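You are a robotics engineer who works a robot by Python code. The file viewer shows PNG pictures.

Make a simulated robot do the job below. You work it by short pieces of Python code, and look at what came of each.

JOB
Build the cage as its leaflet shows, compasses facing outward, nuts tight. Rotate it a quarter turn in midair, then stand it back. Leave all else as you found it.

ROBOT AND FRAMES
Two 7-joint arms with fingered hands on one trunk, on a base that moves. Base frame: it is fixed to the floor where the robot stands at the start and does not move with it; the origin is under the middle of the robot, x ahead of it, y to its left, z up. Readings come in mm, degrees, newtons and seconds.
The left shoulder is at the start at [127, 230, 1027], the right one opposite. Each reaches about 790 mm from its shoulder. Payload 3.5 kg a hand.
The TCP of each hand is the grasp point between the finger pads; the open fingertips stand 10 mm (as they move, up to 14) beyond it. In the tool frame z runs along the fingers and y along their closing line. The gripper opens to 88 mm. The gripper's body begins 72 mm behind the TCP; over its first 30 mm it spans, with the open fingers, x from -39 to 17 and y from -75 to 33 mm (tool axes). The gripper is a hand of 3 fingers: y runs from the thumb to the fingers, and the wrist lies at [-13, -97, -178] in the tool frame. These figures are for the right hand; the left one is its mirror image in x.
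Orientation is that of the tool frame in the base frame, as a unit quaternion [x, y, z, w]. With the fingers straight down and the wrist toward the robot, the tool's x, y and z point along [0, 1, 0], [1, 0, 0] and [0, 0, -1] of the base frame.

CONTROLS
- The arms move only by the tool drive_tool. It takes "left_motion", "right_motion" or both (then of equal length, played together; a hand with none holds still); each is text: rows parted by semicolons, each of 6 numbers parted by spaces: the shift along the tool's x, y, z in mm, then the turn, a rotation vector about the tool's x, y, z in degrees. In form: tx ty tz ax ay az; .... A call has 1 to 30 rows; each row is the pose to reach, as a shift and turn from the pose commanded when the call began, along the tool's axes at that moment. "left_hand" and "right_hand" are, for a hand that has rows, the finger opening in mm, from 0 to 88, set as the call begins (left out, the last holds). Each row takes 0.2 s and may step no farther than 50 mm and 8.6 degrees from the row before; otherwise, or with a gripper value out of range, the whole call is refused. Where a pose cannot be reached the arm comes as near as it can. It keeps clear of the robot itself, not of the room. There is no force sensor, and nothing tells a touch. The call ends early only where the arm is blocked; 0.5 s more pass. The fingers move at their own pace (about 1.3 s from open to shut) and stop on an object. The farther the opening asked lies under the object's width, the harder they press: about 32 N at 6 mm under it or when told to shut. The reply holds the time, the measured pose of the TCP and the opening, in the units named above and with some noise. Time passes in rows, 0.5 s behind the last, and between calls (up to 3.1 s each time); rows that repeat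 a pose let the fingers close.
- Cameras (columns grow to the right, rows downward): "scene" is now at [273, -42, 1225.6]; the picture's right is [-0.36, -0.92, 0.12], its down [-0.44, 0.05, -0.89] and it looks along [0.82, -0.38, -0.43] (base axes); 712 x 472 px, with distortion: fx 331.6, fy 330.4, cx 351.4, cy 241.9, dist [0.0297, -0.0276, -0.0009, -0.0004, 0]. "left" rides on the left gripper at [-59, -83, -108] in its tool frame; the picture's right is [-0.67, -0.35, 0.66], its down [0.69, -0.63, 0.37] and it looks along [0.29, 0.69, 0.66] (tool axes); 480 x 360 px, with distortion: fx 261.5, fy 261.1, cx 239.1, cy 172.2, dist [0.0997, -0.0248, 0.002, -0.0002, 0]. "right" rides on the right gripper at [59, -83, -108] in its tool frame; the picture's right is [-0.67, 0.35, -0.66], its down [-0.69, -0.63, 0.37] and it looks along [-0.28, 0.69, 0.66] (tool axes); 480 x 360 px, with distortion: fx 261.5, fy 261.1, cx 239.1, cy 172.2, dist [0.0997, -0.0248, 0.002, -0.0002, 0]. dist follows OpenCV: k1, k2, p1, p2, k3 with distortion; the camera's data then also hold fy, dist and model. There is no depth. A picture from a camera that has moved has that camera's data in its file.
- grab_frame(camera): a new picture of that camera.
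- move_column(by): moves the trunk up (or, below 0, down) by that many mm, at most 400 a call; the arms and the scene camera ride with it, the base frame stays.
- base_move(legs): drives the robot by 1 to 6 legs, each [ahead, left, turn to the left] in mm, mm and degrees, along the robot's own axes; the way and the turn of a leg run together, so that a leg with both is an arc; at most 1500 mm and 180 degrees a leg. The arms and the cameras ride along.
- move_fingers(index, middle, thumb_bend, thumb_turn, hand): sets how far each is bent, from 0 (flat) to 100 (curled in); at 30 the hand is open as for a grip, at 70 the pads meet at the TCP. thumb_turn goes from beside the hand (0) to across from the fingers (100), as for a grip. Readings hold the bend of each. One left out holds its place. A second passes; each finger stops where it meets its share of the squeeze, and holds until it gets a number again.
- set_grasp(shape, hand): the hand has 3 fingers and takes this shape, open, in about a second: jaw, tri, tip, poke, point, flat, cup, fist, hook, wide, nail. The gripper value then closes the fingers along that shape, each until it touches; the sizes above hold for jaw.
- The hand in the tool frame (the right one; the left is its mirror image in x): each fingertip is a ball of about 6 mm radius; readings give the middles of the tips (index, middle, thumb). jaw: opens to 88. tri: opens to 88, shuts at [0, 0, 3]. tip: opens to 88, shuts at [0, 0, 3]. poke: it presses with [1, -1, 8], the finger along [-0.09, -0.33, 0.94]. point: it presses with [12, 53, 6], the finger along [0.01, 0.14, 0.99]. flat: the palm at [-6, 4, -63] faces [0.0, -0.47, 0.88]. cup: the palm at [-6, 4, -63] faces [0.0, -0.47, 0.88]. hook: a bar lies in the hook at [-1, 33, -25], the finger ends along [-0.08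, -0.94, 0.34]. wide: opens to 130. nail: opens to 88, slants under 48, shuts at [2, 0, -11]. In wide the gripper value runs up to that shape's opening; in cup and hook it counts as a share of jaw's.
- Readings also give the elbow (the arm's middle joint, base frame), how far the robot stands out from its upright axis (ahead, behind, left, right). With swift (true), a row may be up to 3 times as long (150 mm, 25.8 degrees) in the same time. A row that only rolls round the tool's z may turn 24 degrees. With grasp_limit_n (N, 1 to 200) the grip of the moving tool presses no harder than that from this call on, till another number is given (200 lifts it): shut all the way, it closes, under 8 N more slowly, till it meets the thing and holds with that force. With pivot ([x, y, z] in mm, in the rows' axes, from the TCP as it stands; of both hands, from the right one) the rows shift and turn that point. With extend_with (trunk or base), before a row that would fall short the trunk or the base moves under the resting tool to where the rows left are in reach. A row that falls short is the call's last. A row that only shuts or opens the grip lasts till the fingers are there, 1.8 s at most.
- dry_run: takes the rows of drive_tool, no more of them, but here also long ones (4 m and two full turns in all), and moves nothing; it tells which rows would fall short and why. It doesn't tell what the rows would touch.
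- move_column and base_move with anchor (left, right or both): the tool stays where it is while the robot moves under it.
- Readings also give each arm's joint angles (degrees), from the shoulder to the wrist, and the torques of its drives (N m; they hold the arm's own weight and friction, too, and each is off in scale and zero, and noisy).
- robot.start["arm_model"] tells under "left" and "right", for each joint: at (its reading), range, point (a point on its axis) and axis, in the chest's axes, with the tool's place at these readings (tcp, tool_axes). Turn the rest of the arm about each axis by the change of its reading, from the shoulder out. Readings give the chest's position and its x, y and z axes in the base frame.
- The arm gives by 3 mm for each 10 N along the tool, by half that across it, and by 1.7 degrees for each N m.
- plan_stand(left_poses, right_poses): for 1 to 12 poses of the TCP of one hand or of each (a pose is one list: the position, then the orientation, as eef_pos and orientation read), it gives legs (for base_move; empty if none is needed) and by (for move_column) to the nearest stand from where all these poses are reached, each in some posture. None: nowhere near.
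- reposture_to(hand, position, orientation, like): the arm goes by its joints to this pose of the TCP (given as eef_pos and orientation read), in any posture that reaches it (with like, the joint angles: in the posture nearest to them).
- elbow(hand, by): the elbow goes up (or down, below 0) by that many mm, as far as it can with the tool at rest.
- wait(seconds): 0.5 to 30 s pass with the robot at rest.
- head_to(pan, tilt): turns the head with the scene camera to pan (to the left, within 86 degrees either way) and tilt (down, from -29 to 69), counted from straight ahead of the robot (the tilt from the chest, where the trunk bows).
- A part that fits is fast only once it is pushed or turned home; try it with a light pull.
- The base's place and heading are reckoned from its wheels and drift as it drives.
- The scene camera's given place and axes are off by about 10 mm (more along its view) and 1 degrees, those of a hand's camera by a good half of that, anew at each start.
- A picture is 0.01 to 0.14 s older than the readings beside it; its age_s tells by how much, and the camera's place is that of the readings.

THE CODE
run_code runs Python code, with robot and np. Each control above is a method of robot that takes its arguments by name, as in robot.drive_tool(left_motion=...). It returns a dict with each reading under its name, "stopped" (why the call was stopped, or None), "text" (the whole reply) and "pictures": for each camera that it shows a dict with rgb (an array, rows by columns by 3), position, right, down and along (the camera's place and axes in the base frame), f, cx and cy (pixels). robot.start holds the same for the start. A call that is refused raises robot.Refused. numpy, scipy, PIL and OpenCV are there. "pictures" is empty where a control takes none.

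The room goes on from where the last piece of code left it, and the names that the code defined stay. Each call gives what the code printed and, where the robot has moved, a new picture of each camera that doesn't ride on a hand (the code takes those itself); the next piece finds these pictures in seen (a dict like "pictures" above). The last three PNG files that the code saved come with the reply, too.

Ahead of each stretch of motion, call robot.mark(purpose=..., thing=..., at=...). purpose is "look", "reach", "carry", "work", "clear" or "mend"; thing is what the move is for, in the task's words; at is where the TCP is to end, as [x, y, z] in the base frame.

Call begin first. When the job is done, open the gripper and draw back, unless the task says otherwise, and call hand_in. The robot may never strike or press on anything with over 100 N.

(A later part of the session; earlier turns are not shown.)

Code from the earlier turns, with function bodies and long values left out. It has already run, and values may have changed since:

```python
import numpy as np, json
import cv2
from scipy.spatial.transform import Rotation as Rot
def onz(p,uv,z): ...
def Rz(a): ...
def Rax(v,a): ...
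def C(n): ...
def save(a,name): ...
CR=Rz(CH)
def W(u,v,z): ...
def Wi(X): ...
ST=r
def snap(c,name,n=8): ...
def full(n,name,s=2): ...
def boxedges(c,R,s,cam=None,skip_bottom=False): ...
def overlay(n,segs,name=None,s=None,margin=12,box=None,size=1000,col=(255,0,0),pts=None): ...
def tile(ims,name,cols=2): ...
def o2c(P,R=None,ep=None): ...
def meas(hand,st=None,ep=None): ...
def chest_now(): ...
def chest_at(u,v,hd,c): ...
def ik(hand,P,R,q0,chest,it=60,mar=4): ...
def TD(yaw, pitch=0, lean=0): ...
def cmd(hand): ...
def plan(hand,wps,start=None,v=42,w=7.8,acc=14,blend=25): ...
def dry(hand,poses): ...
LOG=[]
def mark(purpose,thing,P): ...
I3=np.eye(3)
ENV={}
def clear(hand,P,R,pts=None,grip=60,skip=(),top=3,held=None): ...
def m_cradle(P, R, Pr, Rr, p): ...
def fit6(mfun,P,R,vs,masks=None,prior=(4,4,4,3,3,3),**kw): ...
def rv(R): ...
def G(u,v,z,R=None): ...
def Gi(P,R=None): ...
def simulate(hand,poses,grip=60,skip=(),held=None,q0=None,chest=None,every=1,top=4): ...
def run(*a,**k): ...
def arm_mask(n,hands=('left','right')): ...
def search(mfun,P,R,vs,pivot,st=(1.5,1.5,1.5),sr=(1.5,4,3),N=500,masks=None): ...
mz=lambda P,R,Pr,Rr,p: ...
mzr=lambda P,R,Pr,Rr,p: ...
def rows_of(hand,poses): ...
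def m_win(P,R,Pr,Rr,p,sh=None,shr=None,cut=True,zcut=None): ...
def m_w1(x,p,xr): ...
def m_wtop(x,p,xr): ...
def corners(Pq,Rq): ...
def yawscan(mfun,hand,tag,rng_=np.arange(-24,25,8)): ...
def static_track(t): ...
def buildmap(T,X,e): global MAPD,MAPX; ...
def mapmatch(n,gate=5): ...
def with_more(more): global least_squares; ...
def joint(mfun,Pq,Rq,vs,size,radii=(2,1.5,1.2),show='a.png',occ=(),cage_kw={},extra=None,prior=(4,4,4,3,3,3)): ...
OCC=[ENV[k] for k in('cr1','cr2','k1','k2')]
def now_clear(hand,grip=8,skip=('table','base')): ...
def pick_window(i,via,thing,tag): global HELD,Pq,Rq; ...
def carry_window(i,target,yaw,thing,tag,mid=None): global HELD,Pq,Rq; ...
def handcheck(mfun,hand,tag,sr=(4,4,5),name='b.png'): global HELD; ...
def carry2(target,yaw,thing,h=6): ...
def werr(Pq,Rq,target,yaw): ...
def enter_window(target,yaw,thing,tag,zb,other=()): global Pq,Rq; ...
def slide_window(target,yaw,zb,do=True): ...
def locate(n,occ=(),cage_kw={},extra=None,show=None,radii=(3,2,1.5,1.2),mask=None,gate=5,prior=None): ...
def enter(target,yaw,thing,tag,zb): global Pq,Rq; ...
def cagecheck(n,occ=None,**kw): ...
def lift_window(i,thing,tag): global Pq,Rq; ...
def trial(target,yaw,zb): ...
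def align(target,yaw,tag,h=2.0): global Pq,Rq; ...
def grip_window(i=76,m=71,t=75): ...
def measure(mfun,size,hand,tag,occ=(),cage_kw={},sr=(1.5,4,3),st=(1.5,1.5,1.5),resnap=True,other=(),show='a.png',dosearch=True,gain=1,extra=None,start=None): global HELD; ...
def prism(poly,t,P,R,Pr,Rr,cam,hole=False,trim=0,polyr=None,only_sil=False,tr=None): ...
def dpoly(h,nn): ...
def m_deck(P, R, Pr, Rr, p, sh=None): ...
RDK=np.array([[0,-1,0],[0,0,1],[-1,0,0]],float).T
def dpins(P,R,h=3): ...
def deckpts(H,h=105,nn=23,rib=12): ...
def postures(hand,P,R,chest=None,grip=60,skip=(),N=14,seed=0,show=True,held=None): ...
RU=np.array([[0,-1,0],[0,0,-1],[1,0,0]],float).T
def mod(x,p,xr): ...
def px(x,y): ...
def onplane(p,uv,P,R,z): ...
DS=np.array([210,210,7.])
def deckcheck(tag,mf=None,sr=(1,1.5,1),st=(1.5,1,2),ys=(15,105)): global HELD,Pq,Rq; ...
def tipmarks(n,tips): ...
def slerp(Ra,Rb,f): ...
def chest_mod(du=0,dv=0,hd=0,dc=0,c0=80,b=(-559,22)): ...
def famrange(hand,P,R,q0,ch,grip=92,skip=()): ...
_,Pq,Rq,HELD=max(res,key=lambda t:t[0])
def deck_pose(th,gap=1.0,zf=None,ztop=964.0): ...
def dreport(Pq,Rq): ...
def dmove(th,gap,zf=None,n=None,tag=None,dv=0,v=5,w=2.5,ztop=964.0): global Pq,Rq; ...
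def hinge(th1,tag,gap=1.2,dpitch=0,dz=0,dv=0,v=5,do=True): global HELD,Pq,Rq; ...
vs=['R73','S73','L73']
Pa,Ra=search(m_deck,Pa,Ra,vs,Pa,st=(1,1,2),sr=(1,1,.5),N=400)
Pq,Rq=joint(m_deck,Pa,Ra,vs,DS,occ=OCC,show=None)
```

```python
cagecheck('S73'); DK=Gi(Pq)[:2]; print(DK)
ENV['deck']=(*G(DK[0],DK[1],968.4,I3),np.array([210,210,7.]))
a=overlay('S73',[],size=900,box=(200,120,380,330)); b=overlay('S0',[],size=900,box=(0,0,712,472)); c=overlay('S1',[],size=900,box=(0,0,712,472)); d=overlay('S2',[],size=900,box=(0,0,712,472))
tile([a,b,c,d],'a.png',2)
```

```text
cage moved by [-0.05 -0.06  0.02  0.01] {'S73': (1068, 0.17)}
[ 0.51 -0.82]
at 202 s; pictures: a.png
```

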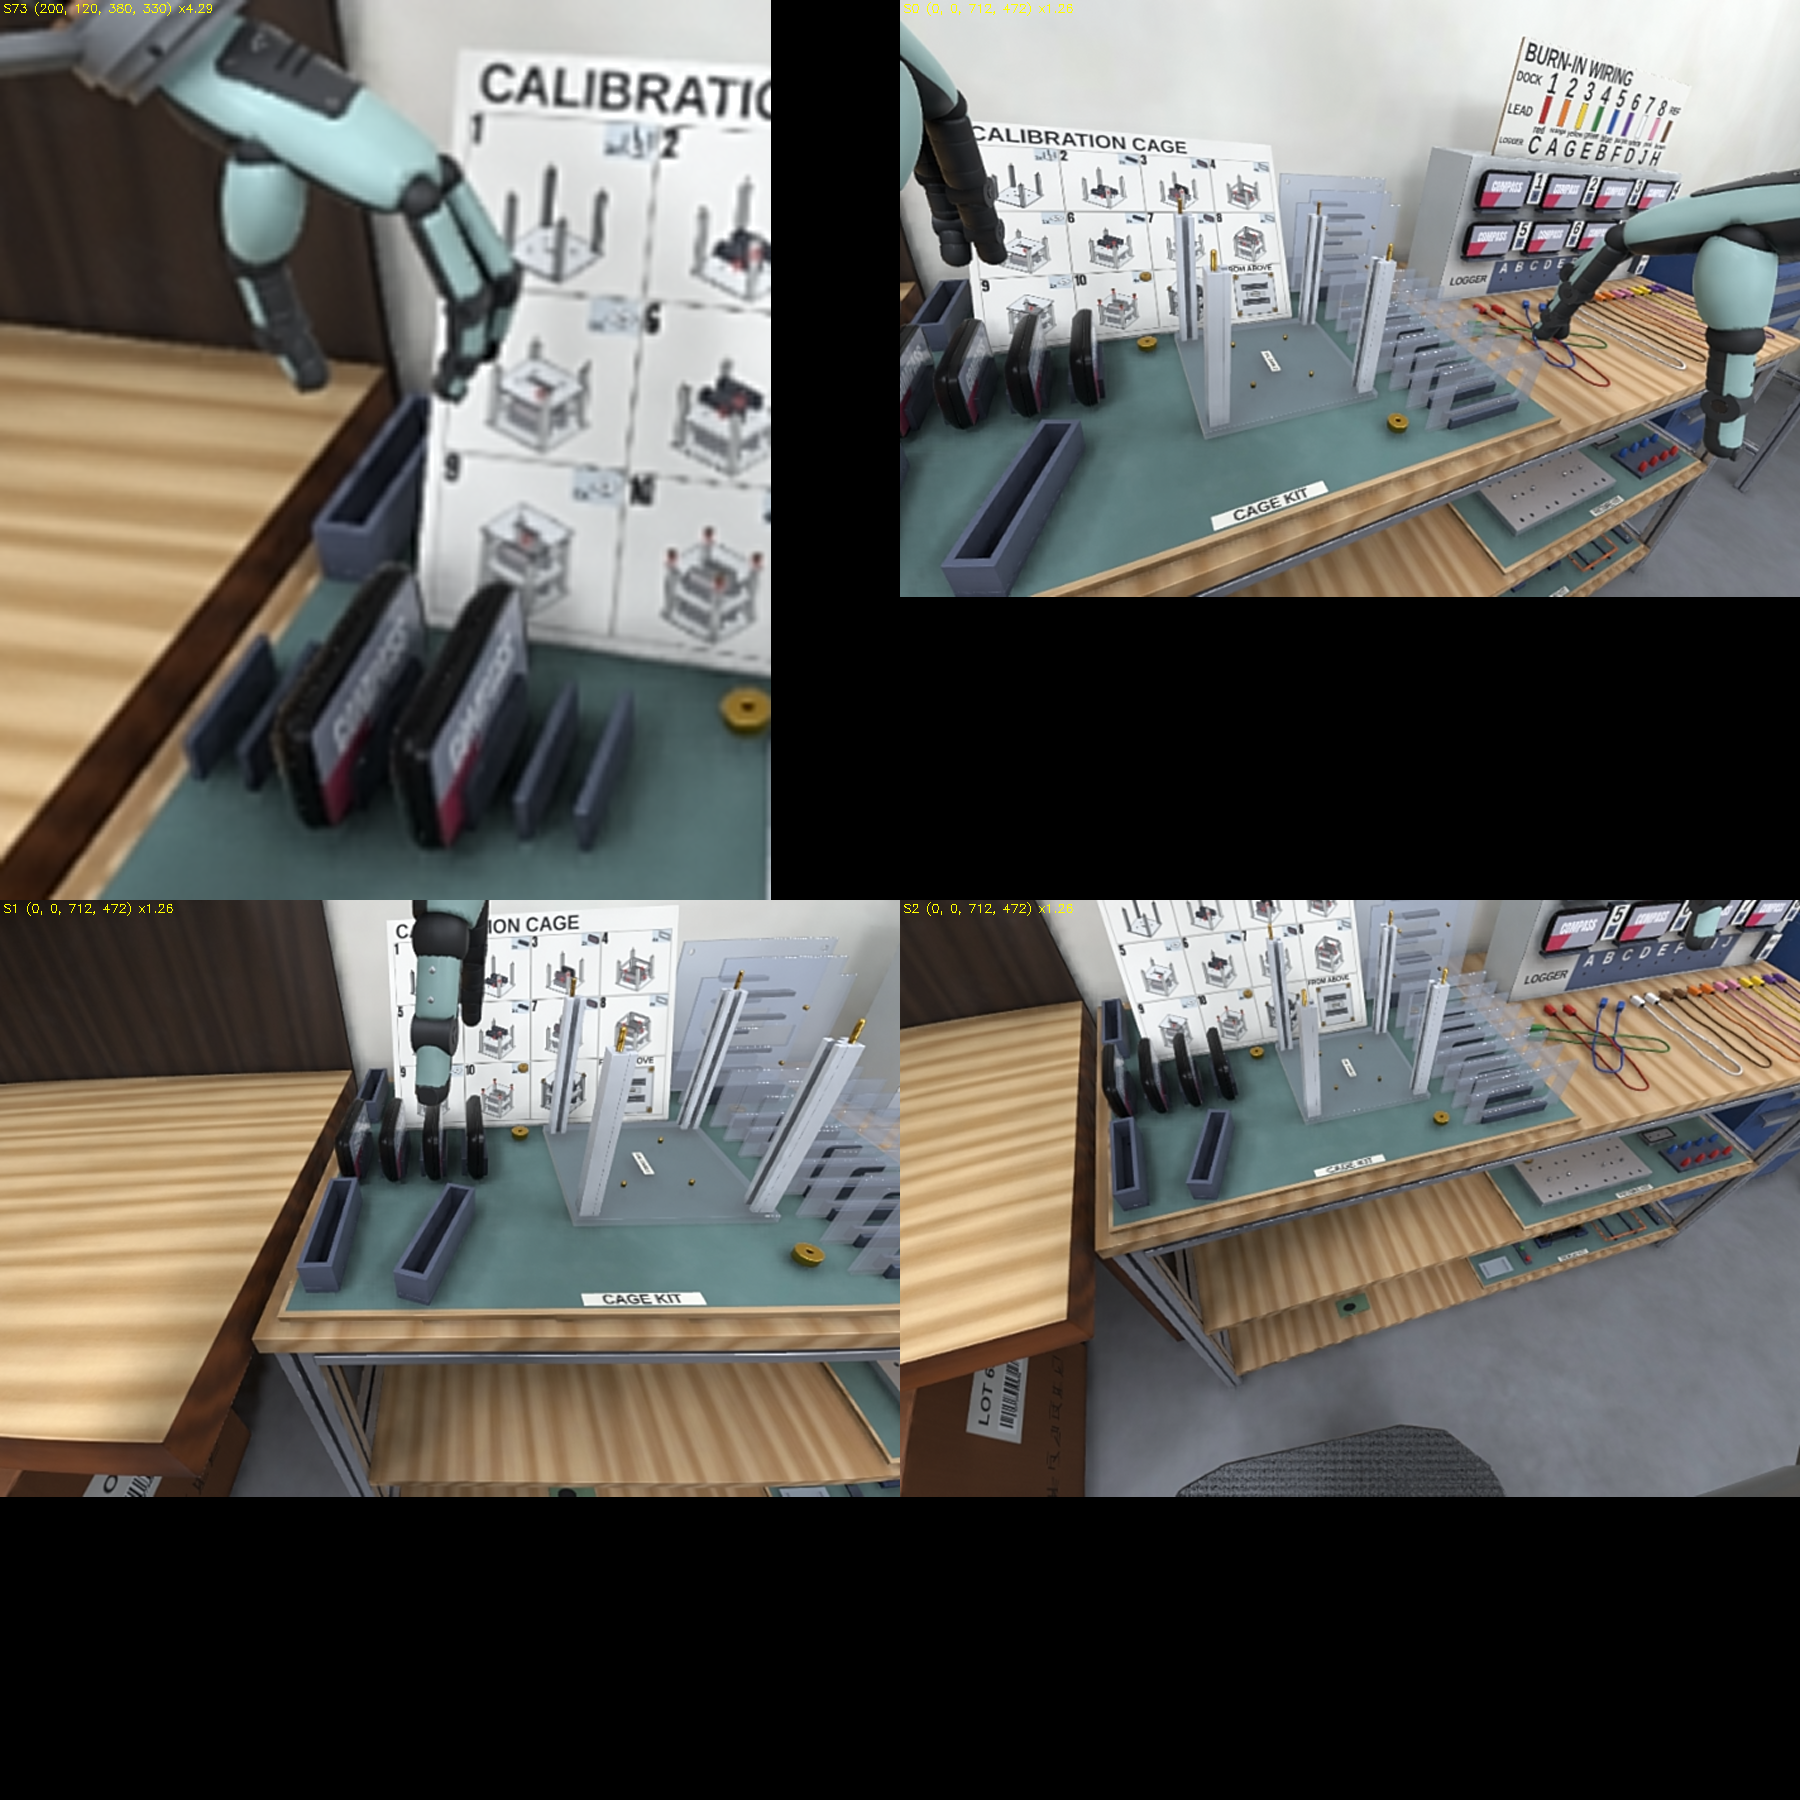

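```python
print(o2c([207.8,-198.8,0]),rv(chest_now()[1]),chest_now()[0])
# table of observed chest poses
for s,c,e in LOG[::12]: 
    ch=o2c(s['chest position'],np.array(s['chest axes']).T,ep=e); b=o2c([*s['robot x, y, heading'][:2],0],ep=e); print(round(s['time_s']),np.round(ch[0]-b),rv(ch[1]),s['trunk travel left (down, up)'])
ql=ST['left_joint angles']
def wrist_dist(hand,P,R,ch):
    s=1 if hand=='right' else -1; sh=ch[0]+ch[1]@np.array([53,-s*230.8,28.8]); return np.linalg.norm(P+R@[-s*8.5,-97,-178]-sh)
for c in(0,-50,-100):
  for du,dv,hd in((0,0,0),(24,45,0),(10,45,-15)):
    ch=chest_at(-559+du,22+dv,hd,c); print(c,du,dv,hd,[round(wrist_dist('left',np.array([222,391,896.]),TD(-90,pt),ch)) for pt in(0,15,30,45)],[round(wrist_dist('left',np.array([222,391,896.]),TD(-90,-pt),ch)) for pt in(15,30,45)])
```

```text
[-557.75   24.26    0.  ] [-0.03  6.96 -0.12] [-549.4    24.18 1169.6 ]
15 [  33.   -1. 1099.] [ 0.01 11.6  -0.12] [-180.0, 275.0]
38 [  32.   -1. 1103.] [-0.02 11.41 -0.12] [-180.0, 275.0]
67 [  33.   -1. 1100.] [ 0.02 11.64 -0.12] [-180.0, 275.0]
95 [  34.    1. 1100.] [-0.07 11.71 -0.13] [-180.0, 275.0]
120 [  35.    1. 1098.] [-0.08 11.75 -0.12] [-180.0, 275.0]
144 [  34.    1. 1099.] [-0.03 11.65 -0.12] [-180.0, 275.0]
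171 [  35.   -0. 1100.] [-0.   11.67 -0.12] [-180.0, 275.0]
199 [  11.    1. 1168.] [-0.03  7.   -0.12] [-245.0, 210.0]
0 0 0 0 [703, 659, 618, 581] [745, 784, 818]
0 24 45 0 [666, 622, 579, 542] [709, 749, 783]
0 10 45 -15 [641, 597, 556, 521] [683, 721, 754]
-50 0 0 0 [689, 645, 603, 565] [730, 767, 798]
-50 24 45 0 [652, 608, 565, 525] [694, 731, 763]
-50 10 45 -15 [630, 588, 546, 508] [671, 707, 737]
-100 0 0 0 [681, 638, 595, 555] [720, 755, 783]
-100 24 45 0 [644, 601, 557, 516] [685, 719, 748]
-100 10 45 -15 [627, 585, 544, 504] [665, 699, 726]
at 202 s; pictures: none, as the robot has not moved
```

```python
P0,R0=cmd('right'); PK=np.array([-75,-235,1085.])
p=plan('right',[(P0+[0,0,45],R0,25),([-10,-130,1125],TD(60)),(PK,TD(15))],blend=35)
q=simulate('right',p,85,top=5); assert dry('right',p)
ch=chest_at(-558,24,0,-50); qq,e1,e2,pts=ik('right',PK,TD(15),q,ch); print(np.round(qq),e1,pts[3],clear('right',PK,TD(15),pts,30))
Pl,Rl=cmd('left'); qq,e1,e2,pts=ik('left',Pl,Rl,ST['left_joint angles'],ch); print(np.round(qq),e1,pts[3],clear('left',Pl,Rl,pts,30))
qq,e1,e2,pts=ik('left',Pl-[0,0,100],Rl,ST['left_joint angles'],ch); print(np.round(qq),e1,pts[3],clear('left',Pl,Rl,pts,30))
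mark('clear','deck',PK); run(right=p)
```

```text
sim 15 rows, ik err 0.0 q [ 57.  77. -27. 119. 103. -96.  66.] elbow [-345. -474. 1166.] [(10, 'mid1', 'deck', 0), (16, 'neck', 'studBR', 0), (23, 'neck', 'postBR', 0), (23, 'thumb1', 'wR', 0), (28, 'mid1', 'k1', 0)]
dry right 15 every row is in reach
[ 132.   94.  -54.  108.  146. -119.   77.] 1.2710574864626038e-13 [-291.81 -458.23 1083.96] [(120, 'idx1', 'postFR'), (120, 'idx1', 'win4'), (120, 'thumb1', 'win3')]
[ 110.   66.  -18.   71.  160. -141.   29.] 40.66970320132359 [-176.53  440.42 1030.58] [(72, 'upper', 'table'), (81, 'upper', 'desk'), (142, 'upper', 'comp3')]
[ 100.   77.  -31.   88.  160. -119.   11.] 12.104170134017451 [-213.37  485.06 1007.83] [(57, 'upper', 'desk'), (68, 'upper', 'table'), (151, 'idx0', 'studFL')]
t=206.3 right at [ -74.68 -234.17 1085.1 ] meas-cmd [0.32 0.83 0.1 ] [ 0.01 -0.16  0.24] grip 76.3 q [ 58.  77. -27. 120. 104. -96.  67.] elbow [-348. -476. 1166.]
at 206 s; pictures: scene
```

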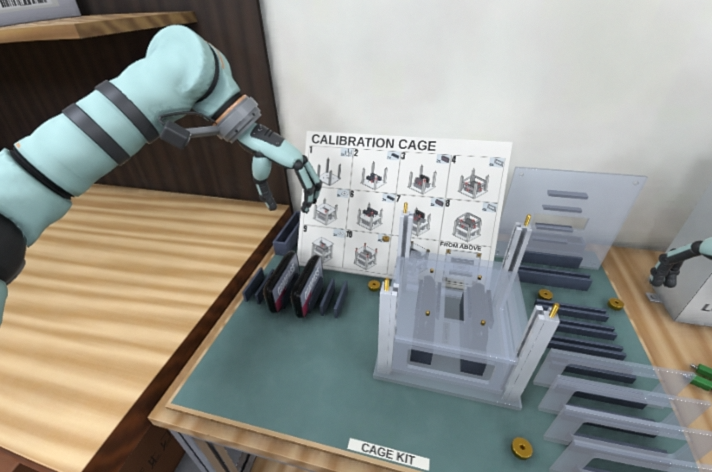

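```python
Pl,Rl=cmd('left'); RC=TD(-90,35); PA=np.array([50,395,1035.])
p=plan('left',[(PA,RC)]); q=simulate('left',p,50,top=4); print(dry('left',p))
for c in(100,50,0,-50):
    ch=chest_at(-558,24,0,c); q,e1,e2,pts=ik('left',PA,RC,q,ch); print(c,np.round(q),round(e1,1),np.round(pts[3]),clear('left',PA,RC,pts,50))
gC=np.array([225,391,896.])
p2=plan('left',[(gC+[-30,4,60],RC),(gC,RC,12)],start=(PA,RC)); q2=simulate('left',p2,50,chest=ch,q0=q,skip=('crC',),top=7)
postures('left',gC,RC,chest=ch,grip=50,skip=('crC','table','leaflet','leaffoot'),N=5);
```

```text
sim 7 rows, ik err 0.0 q [ 54.  66. -23.  71. 129. -84. -71.] elbow [-319.  501. 1115.] [(80, 'idx1', 'comp3', 6), (107, 'idx1', 'comp2', 4), (132, 'mid1', 'leaflet', 6), (133, 'thumb1', 'comp3', 2)]
dry left 7 every row is in reach
True
100 [  56.   63.   -6.   76.  126. -100.  -57.] 0.0 [-296.  495. 1054.] [(80, 'idx1', 'comp3'), (107, 'idx1', 'comp2'), (121, 'upper', 'desk')]
50 [  63.   68.   -3.   79.  132. -107.  -48.] 0.0 [-276.  502. 1022.] [(80, 'idx1', 'comp3'), (89, 'upper', 'desk'), (107, 'idx1', 'comp2')]
0 [  72.   75.   -5.   79.  139. -111.  -42.] 0.0 [-259.  509. 1001.] [(66, 'upper', 'desk'), (80, 'idx1', 'comp3'), (90, 'upper', 'table')]
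-50 [  86.   81.  -11.   77.  147. -116.  -36.] 0.0 [-242.  510.  983.] [(35, 'upper', 'desk'), (57, 'upper', 'table'), (80, 'idx1', 'comp3')]
sim 12 rows, ik err 3.4 q [ 109.   50.  -19.   11.  114. -104.  -85.] elbow [-131.  374. 1004.] [(5, 'idx0', 'leaflet', 6), (5, 'mid0', 'leaflet', 5), (12, 'thumb1', 'desk', 11), (15, 'idx1', 'table', 11), (21, 'idx1', 'leaffoot', 11), (24, 'mid1', 'leaflet', 3), (30, 'upper', 'desk', 2)]
at 206 s; pictures: scene
```

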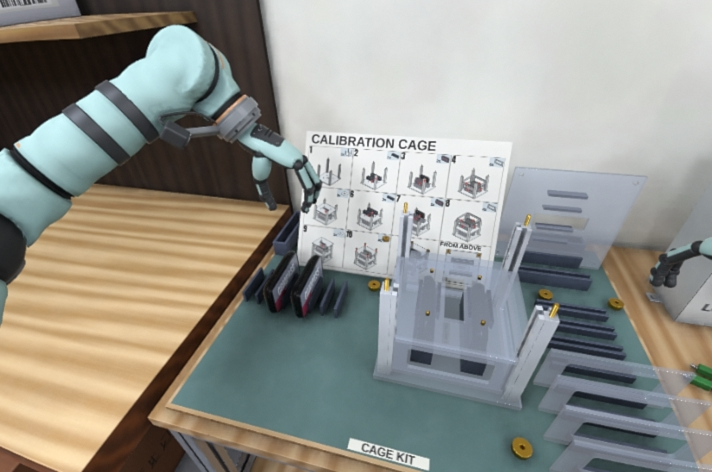

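```python
PA=np.array([105,398,1010.])
p=plan('left',[(PA,RC)]); simulate('left',p,48,top=4); assert dry('left',p)
mark('reach','holder 3',gC); run(left=p,lg=48); snap('left','L74'); snap('scene','S74'); full('L74','a.png',2.5)
```

```text
sim 8 rows, ik err 0.0 q [ 64.  55. -26.  48. 127. -88. -81.] elbow [-267.  453. 1117.] [(58, 'idx1', 'comp3', 7), (74, 'mid1', 'leaflet', 7), (91, 'idx1', 'comp2', 5), (102, 'idx1', 'crC', 7)]
dry left 8 every row is in reach
t=208.3 left at [ 105.22  398.11 1009.  ] meas-cmd [ 0.22  0.11 -1.  ] [ 0.19  0.12 -0.11] grip 46.4 q [ 63.  56. -25.  50. 126. -88. -80.] elbow [-269.  456. 1117.]
at 208 s; pictures: scene, a.png
```

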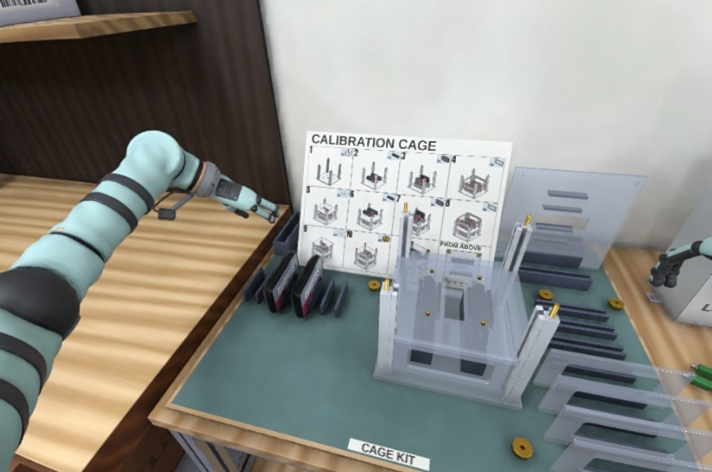

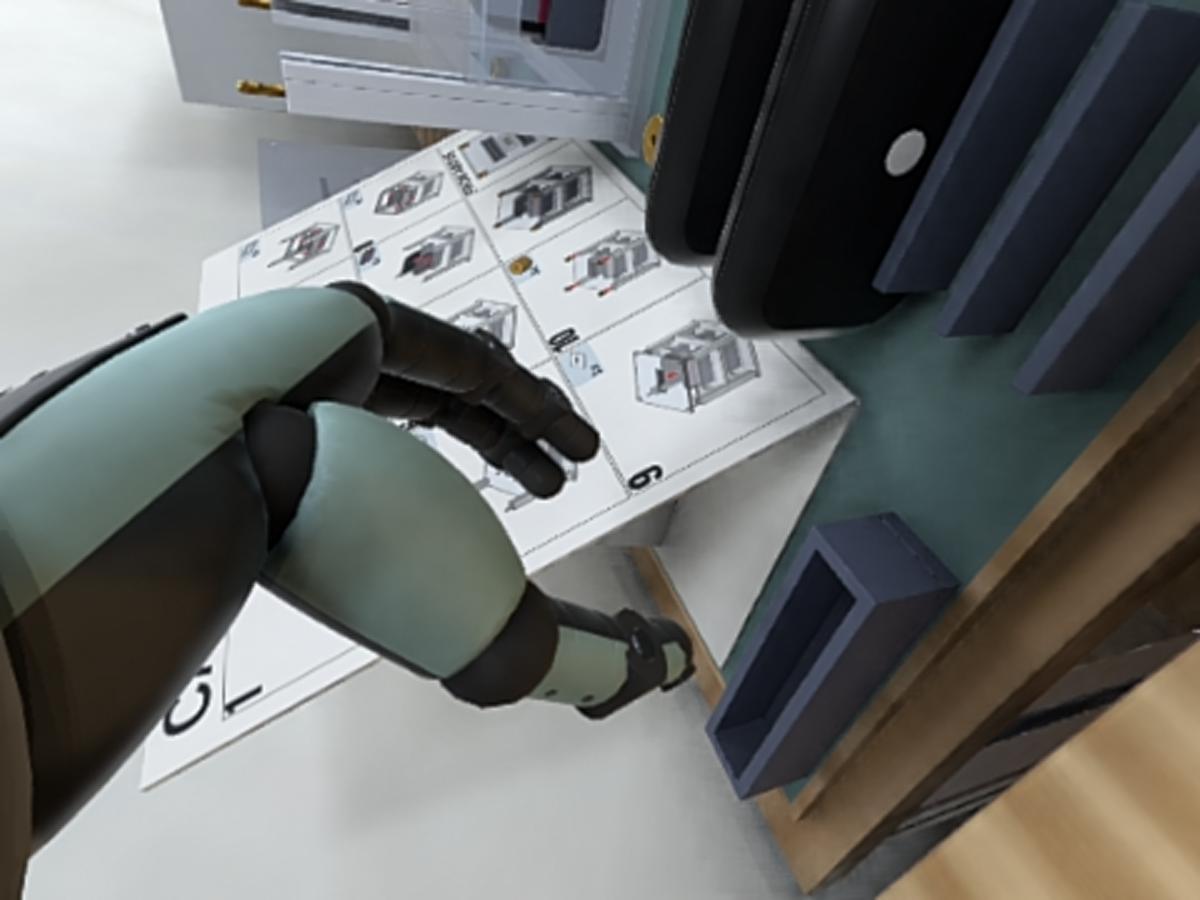

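```python
p=C('L74'); print(Wi(p['position']))
for q in[(663,545),(678,497),(735,680),(857,402),(650,547)]:
    uv=(np.array(q)+.5)/2.5-.5; print(q,[np.round(Wi(onz(p,uv,z))) for z in(869.5,872)])
Pc=np.array([222,391,887.9]); PD=np.array([222,270,890.])
a=overlay('L74',[],size=900,box=(200,160,330,290)); b=overlay('L74',m_cradle(Pc,I3,Pc,I3,p)+m_cradle(PD,I3,PD,I3,p),size=900,box=(150,100,400,350))
tile([a,b],'a.png',2)
```

```text
[  -7.42  489.4  1064.58]
(663, 545) [array([310., 257., 870.]), array([305., 260., 872.])]
(678, 497) [array([266., 255., 870.]), array([263., 258., 872.])]
(735, 680) [array([313., 351., 870.]), array([308., 353., 872.])]
(857, 402) [array([129., 338., 870.]), array([127., 340., 872.])]
(650, 547) [array([326., 244., 870.]), array([321., 248., 872.])]
at 208 s; pictures: a.png
```

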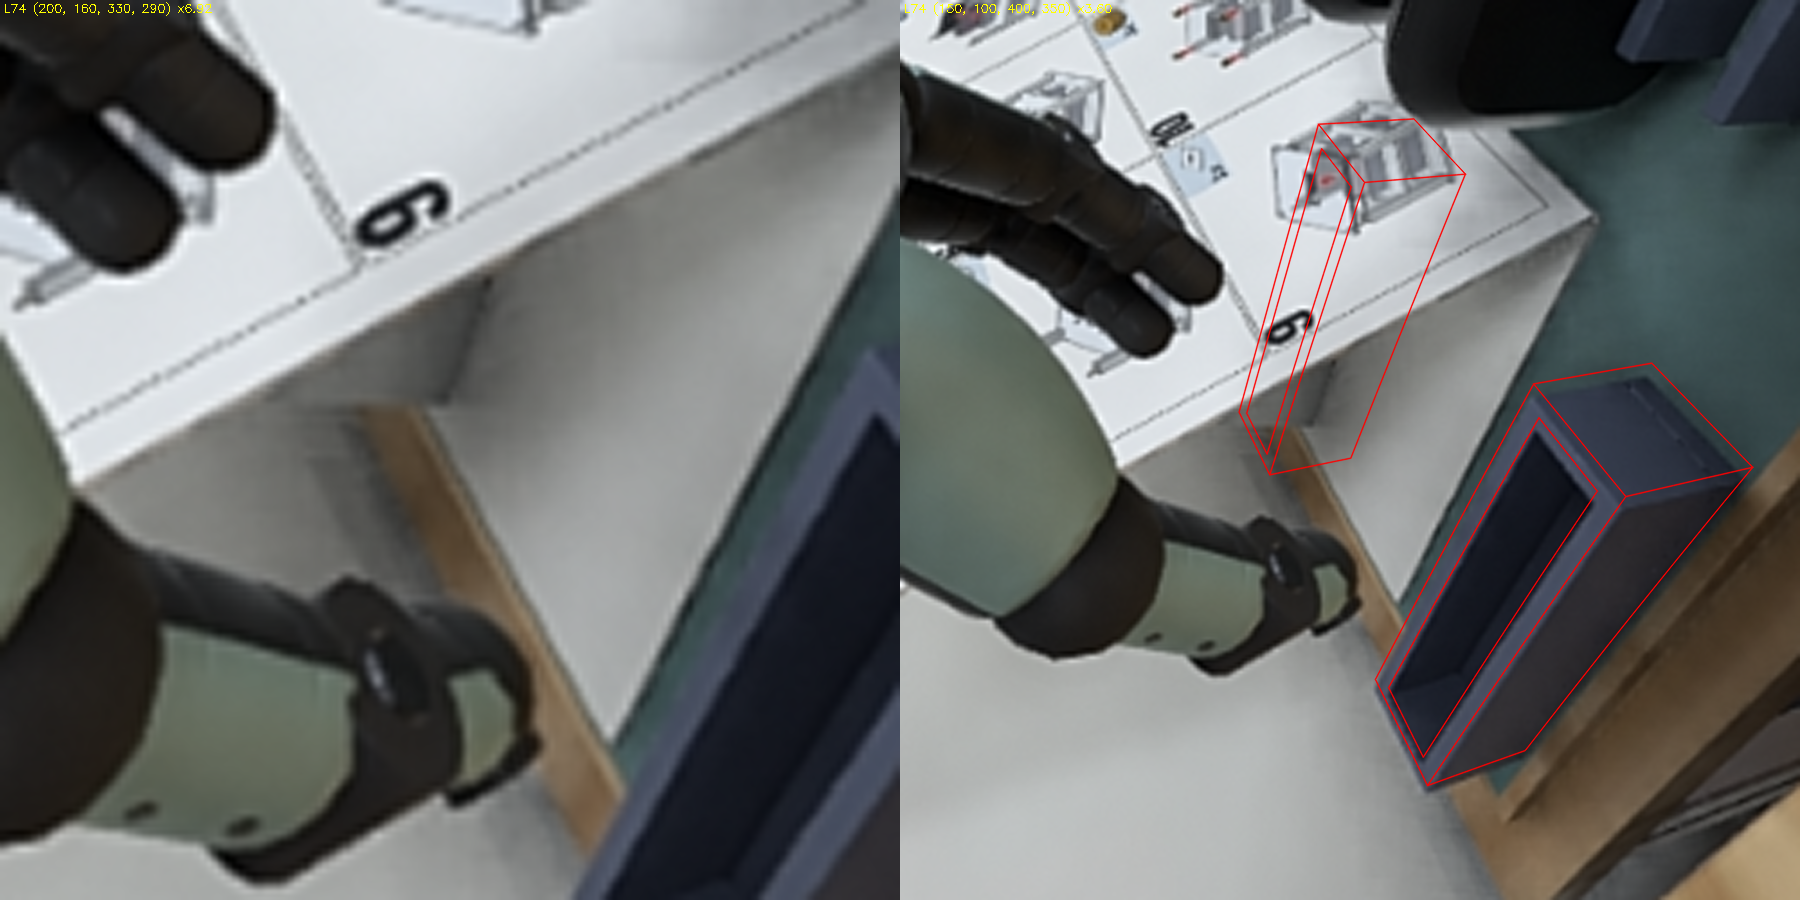

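```python
snap('right','R74')
a=overlay('S74',[],size=850,box=(490,160,680,340)); b=overlay('R65',[],size=850,box=(160,0,440,180)); c=overlay('R74',[],size=850,box=(0,0,480,360)); d=overlay('R55',[],size=850,box=(0,0,480,360))
tile([a,b,c,d],'a.png',2)
```

```text
at 208 s; pictures: a.png
```

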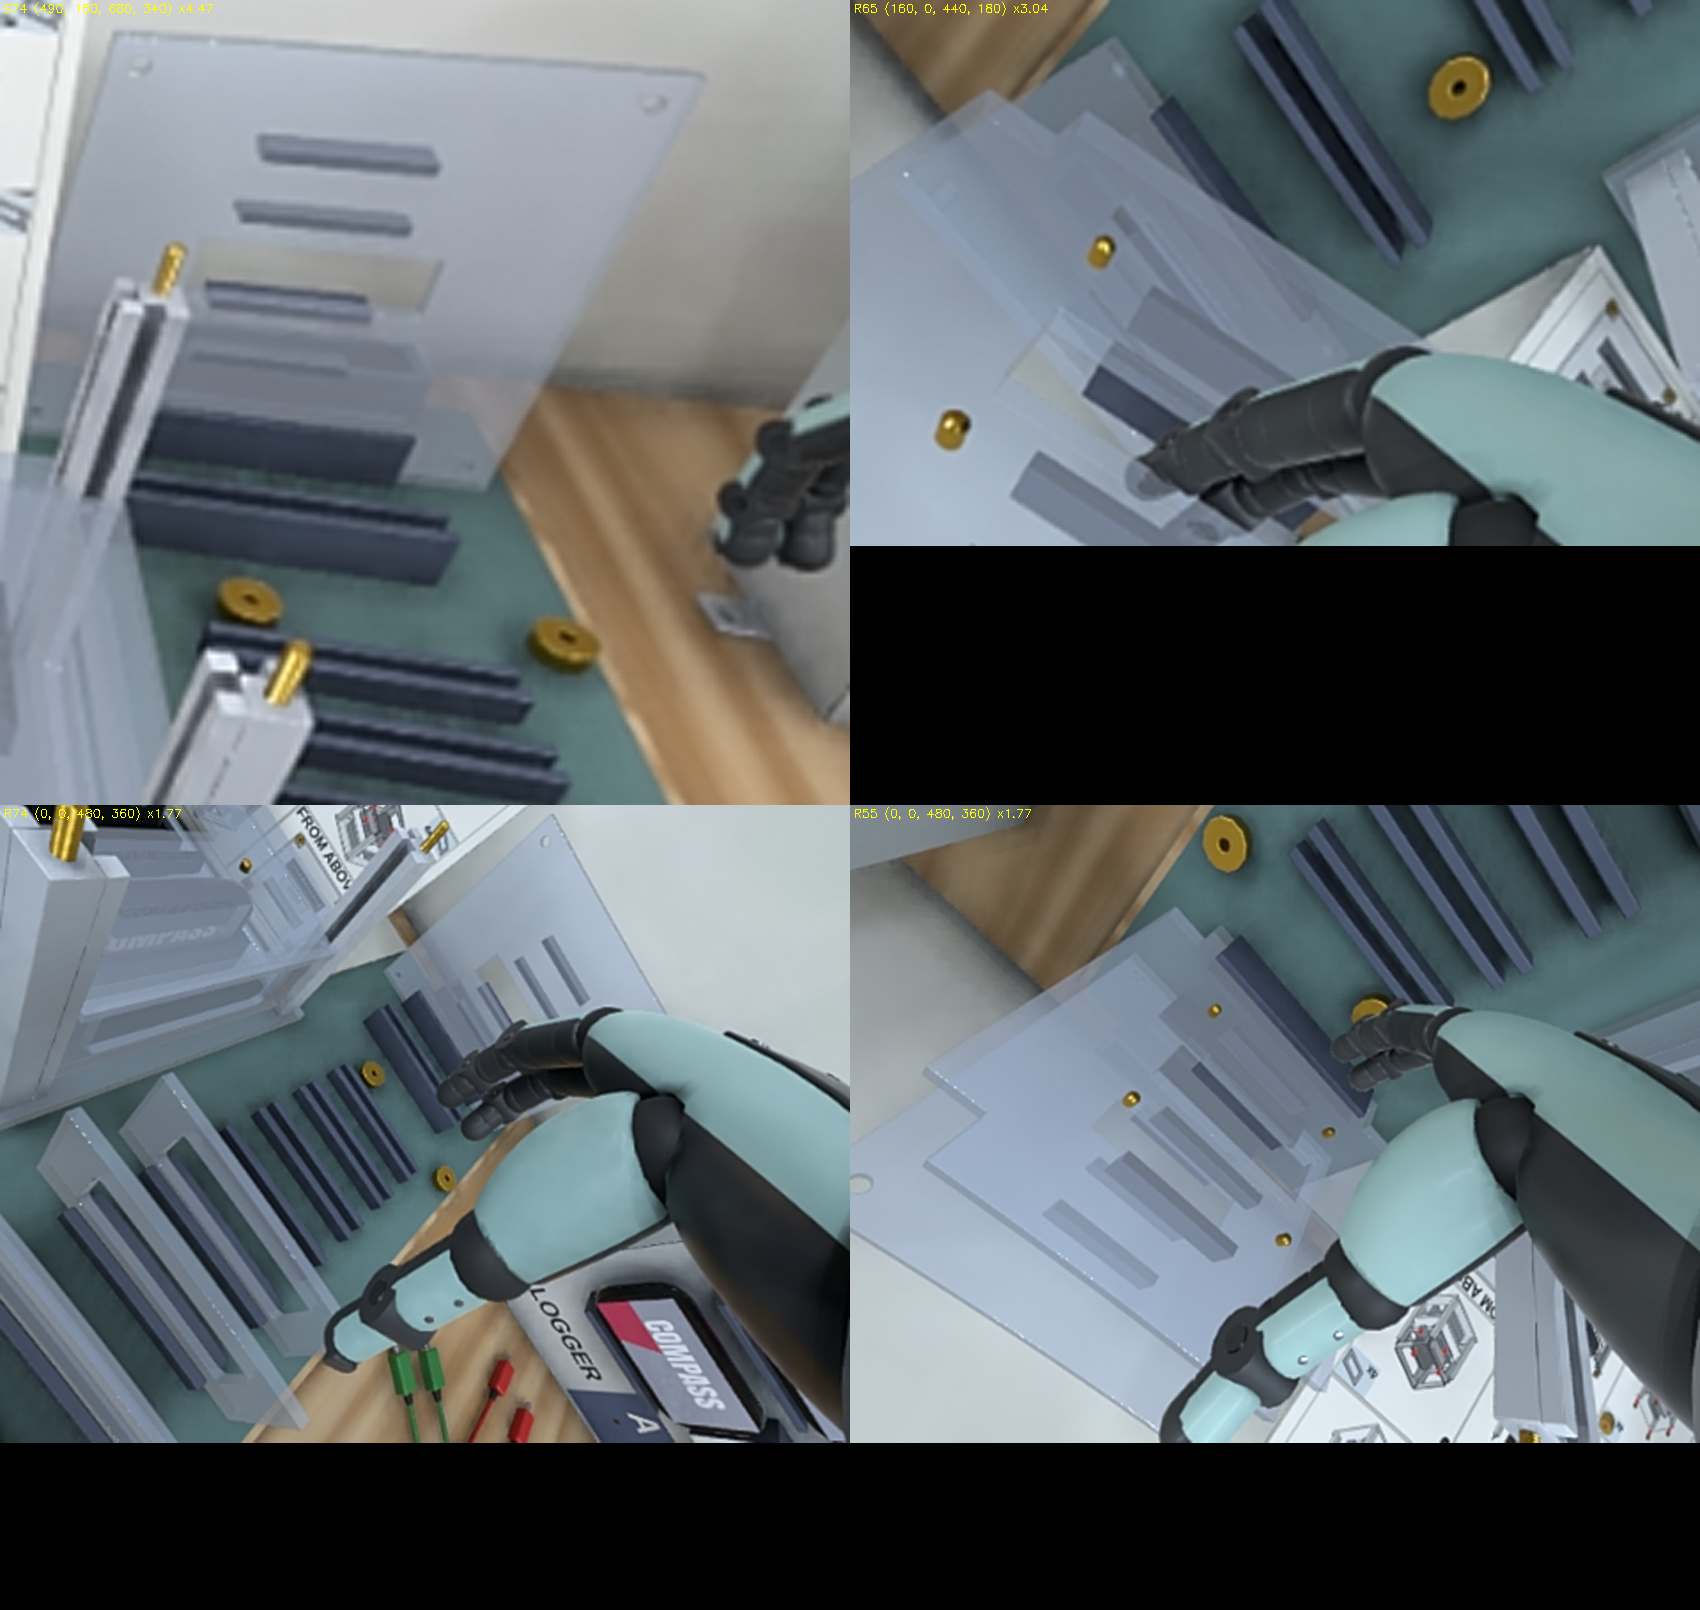

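```python
LSH=np.array([111,7.1,50.2,15.])
def m_lid(P,R,Pr,Rr,p,sh=None):
    sh=LSH if sh is None else sh; cam=Wi(p['position']); sq=lambda a,b:[(a,-b),(a,b),(-a,b),(-a,-b)]
    return prism(sq(sh[0],sh[0]),sh[1],P,R,Pr,Rr,cam,polyr=sq(111,111))+prism(sq(sh[2],sh[3]),sh[1],P,R,Pr,Rr,cam,hole=True,trim=5,polyr=sq(50,15))
locate('S74',OCC,{}); locate('R74',OCC,{})
vs=['S74','R74','R55','R56']; Pl0=np.array([262,-203.5,979.5])
Pa,Ra=search(m_lid,Pl0,RDK,['S74','R74'],Pl0,st=(3,2,2),sr=(.3,.5,.5),N=400)
Pa,Ra=fit6(m_lid,Pa,Ra,vs,{n:arm_mask(n) for n in vs},radii=(3,2,1.5),prior=(4,4,4,.5,1,1)); print(Pa,rv(Ra@RDK.T)); PL0,RL0=Pa,Ra
p=C('S74')
for q in[(418,345),(428,378),(395,347),(405,372),(425,412)]:
    uv=(np.array(q)+.5)/4.474-.5+[490,160]; print(q,[np.round(Wi(onz(p,uv,z))) for z in(906.5,869)])
PD=np.array([300,-204,887.9]); RDD=Rz(90)
tile([overlay(n,m_lid(Pa,Ra,Pa,Ra,C(n))+m_cradle(PD,RDD,PD,RDD,C(n)),size=800,margin=20) for n in['S74','R74','R55','R63']],'a.png',2)
```

```text
locate S74 [-0.32 -0.09  0.29 -0.01  0.03 -0.02] map pts 276 {'S74': (1202, 0.17)}
locate R74 [ 0.27  0.34  0.5   0.01  0.04 -0.12] map pts 23 {'R74': (611, 0.18)}
search [ 1.83  1.26  1.   -0.17  0.27 -0.19] 0.644
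fit [ 2.23 -2.77 -1.78 -0.16  0.35 -0.11] +- [0.2  0.08 0.09 0.04 0.15 0.14] {'S74': (318, 0.6), 'R74': (227, 0.49), 'R55': (341, 0.24), 'R56': (303, 0.39)}
[ 266.06 -205.01  978.72] [-0.33  0.63 -0.3 ]
(418, 345) [array([ 324., -289.,  907.]), array([ 383., -317.,  869.])]
(428, 378) [array([ 295., -286.,  907.]), array([ 351., -314.,  869.])]
(395, 347) [array([ 320., -277.,  907.]), array([ 378., -304.,  869.])]
(405, 372) [array([ 298., -277.,  907.]), array([ 354., -303.,  869.])]
(425, 412) [array([ 265., -277.,  907.]), array([ 319., -304.,  869.])]
at 208 s; pictures: a.png
```

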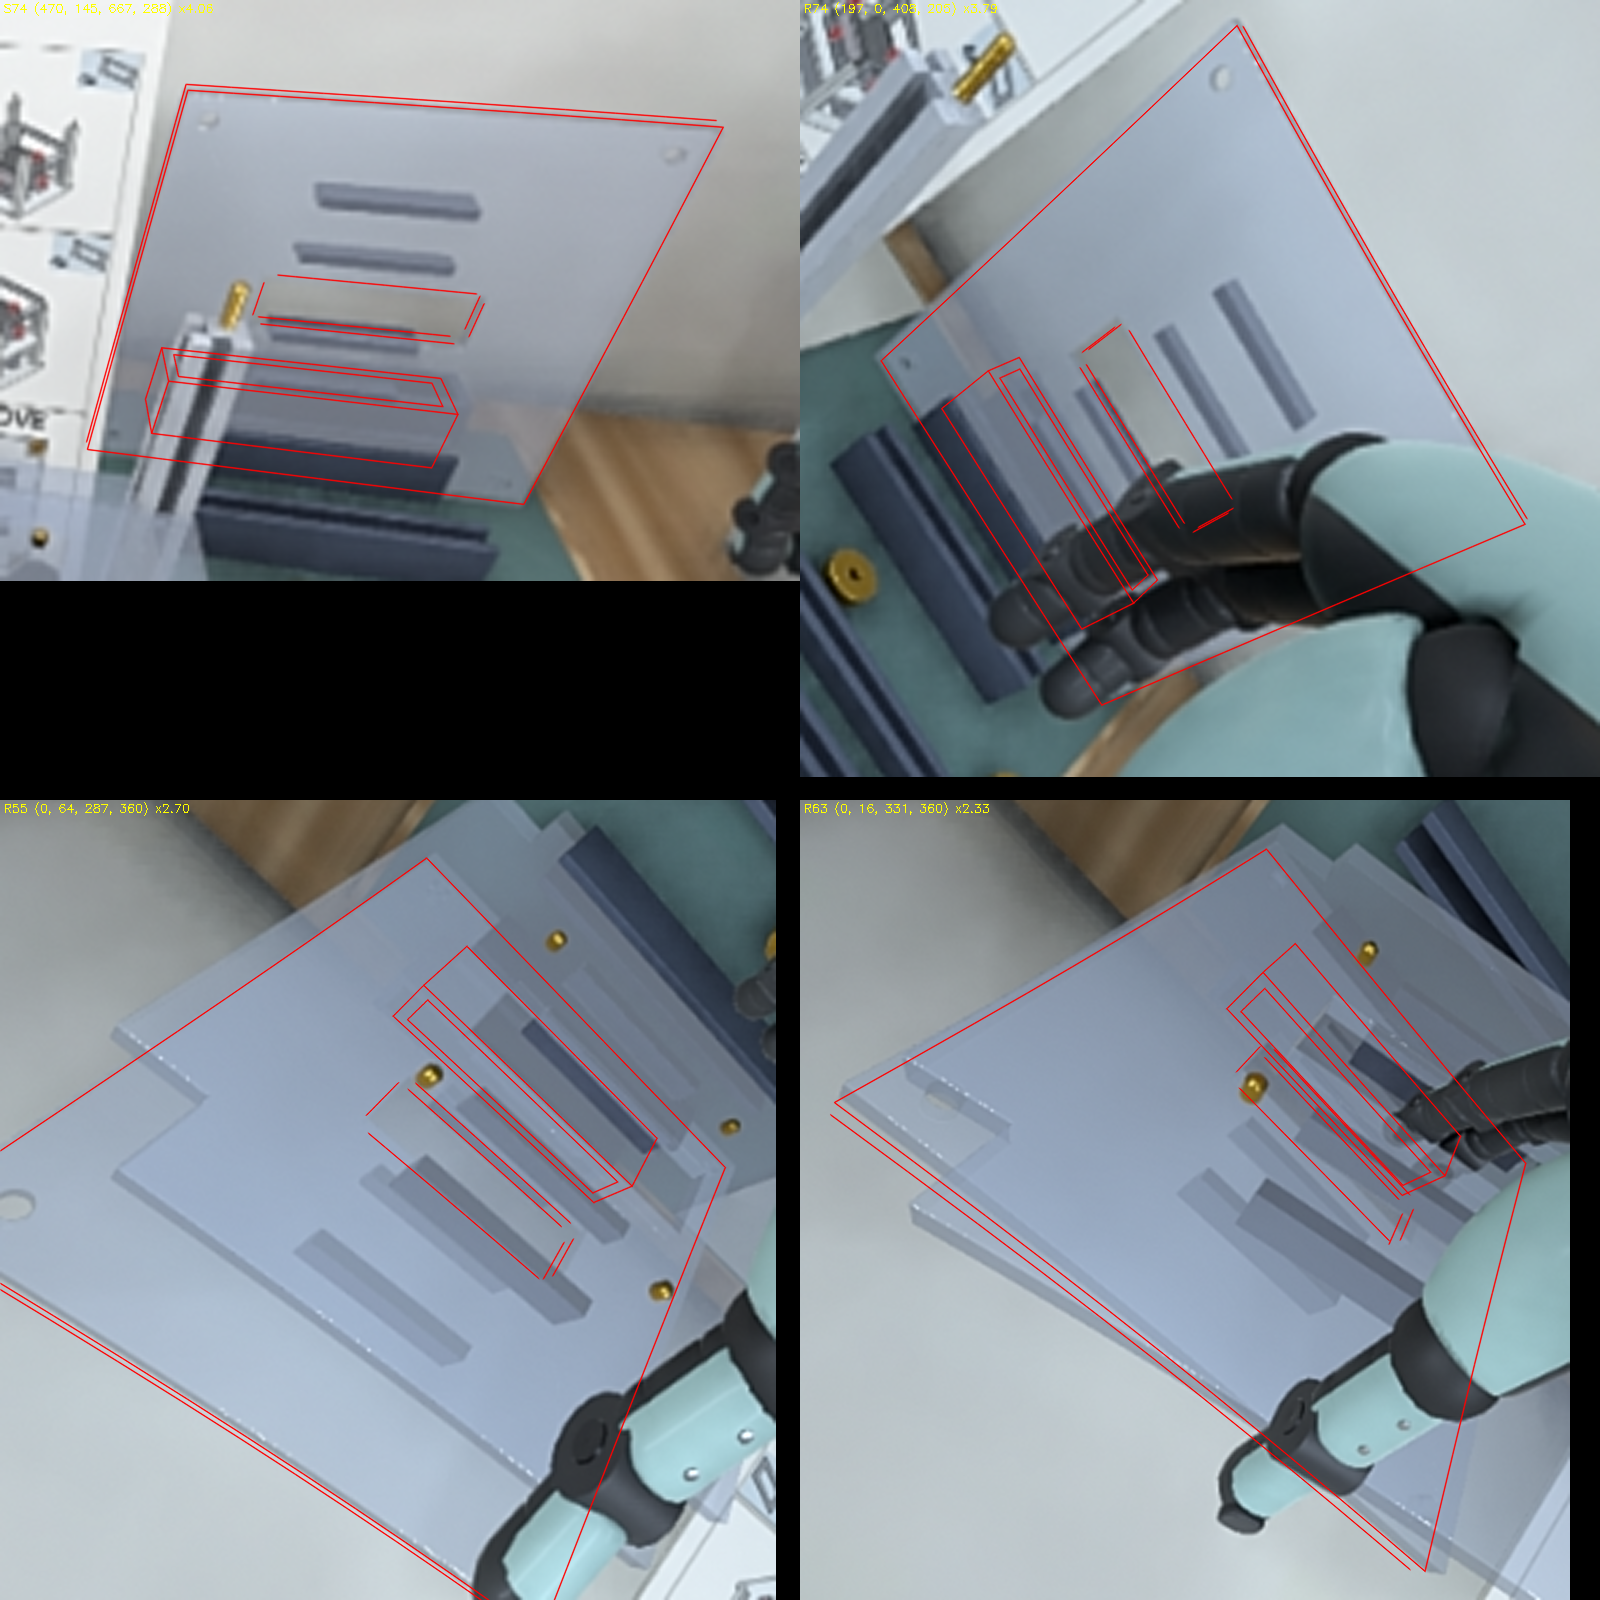

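```python
def grid(n,box,name=None,size=1000,step=20):
    c=overlay(n,[],box=box,size=size); s=c.shape[1]/(box[2]-box[0])
    for x in range((box[0]//step+1)*step,box[2],step): cv2.putText(c,str(x),(int((x-box[0]+.5)*s)-10,26),0,.35,(255,0,0),1); cv2.line(c,(int((x-box[0]+.5)*s),28),(int((x-box[0]+.5)*s),36),(255,0,0),1)
    for y in range((box[1]//step+1)*step,box[3],step): cv2.putText(c,str(y),(2,int((y-box[1]+.5)*s)+4),0,.35,(255,0,0),1); cv2.line(c,(26,int((y-box[1]+.5)*s)),(34,int((y-box[1]+.5)*s)),(255,0,0),1)
    if name: save(c,name)
    return c
def envsegs(ks): return [e for k in ks for e in boxedges(W(*ENV[k][0]),CR@ENV[k][1],ENV[k][2])]
wl=[(W(u,-500,z),W(u,-100,z)) for u,z in((335,860),(357,860))]
tile([overlay('S74',envsegs(['logger'])+wl,size=900,box=(480,100,712,400)),overlay('S0',envsegs(['logger'])+wl,size=900,box=(350,20,712,330)),overlay('R74',envsegs(['logger'])+wl,size=900,box=(0,0,480,360)),overlay('R55',envsegs(['logger'])+wl,size=900,box=(0,0,480,360))],'a.png',2)
```

```text
at 208 s; pictures: a.png
```

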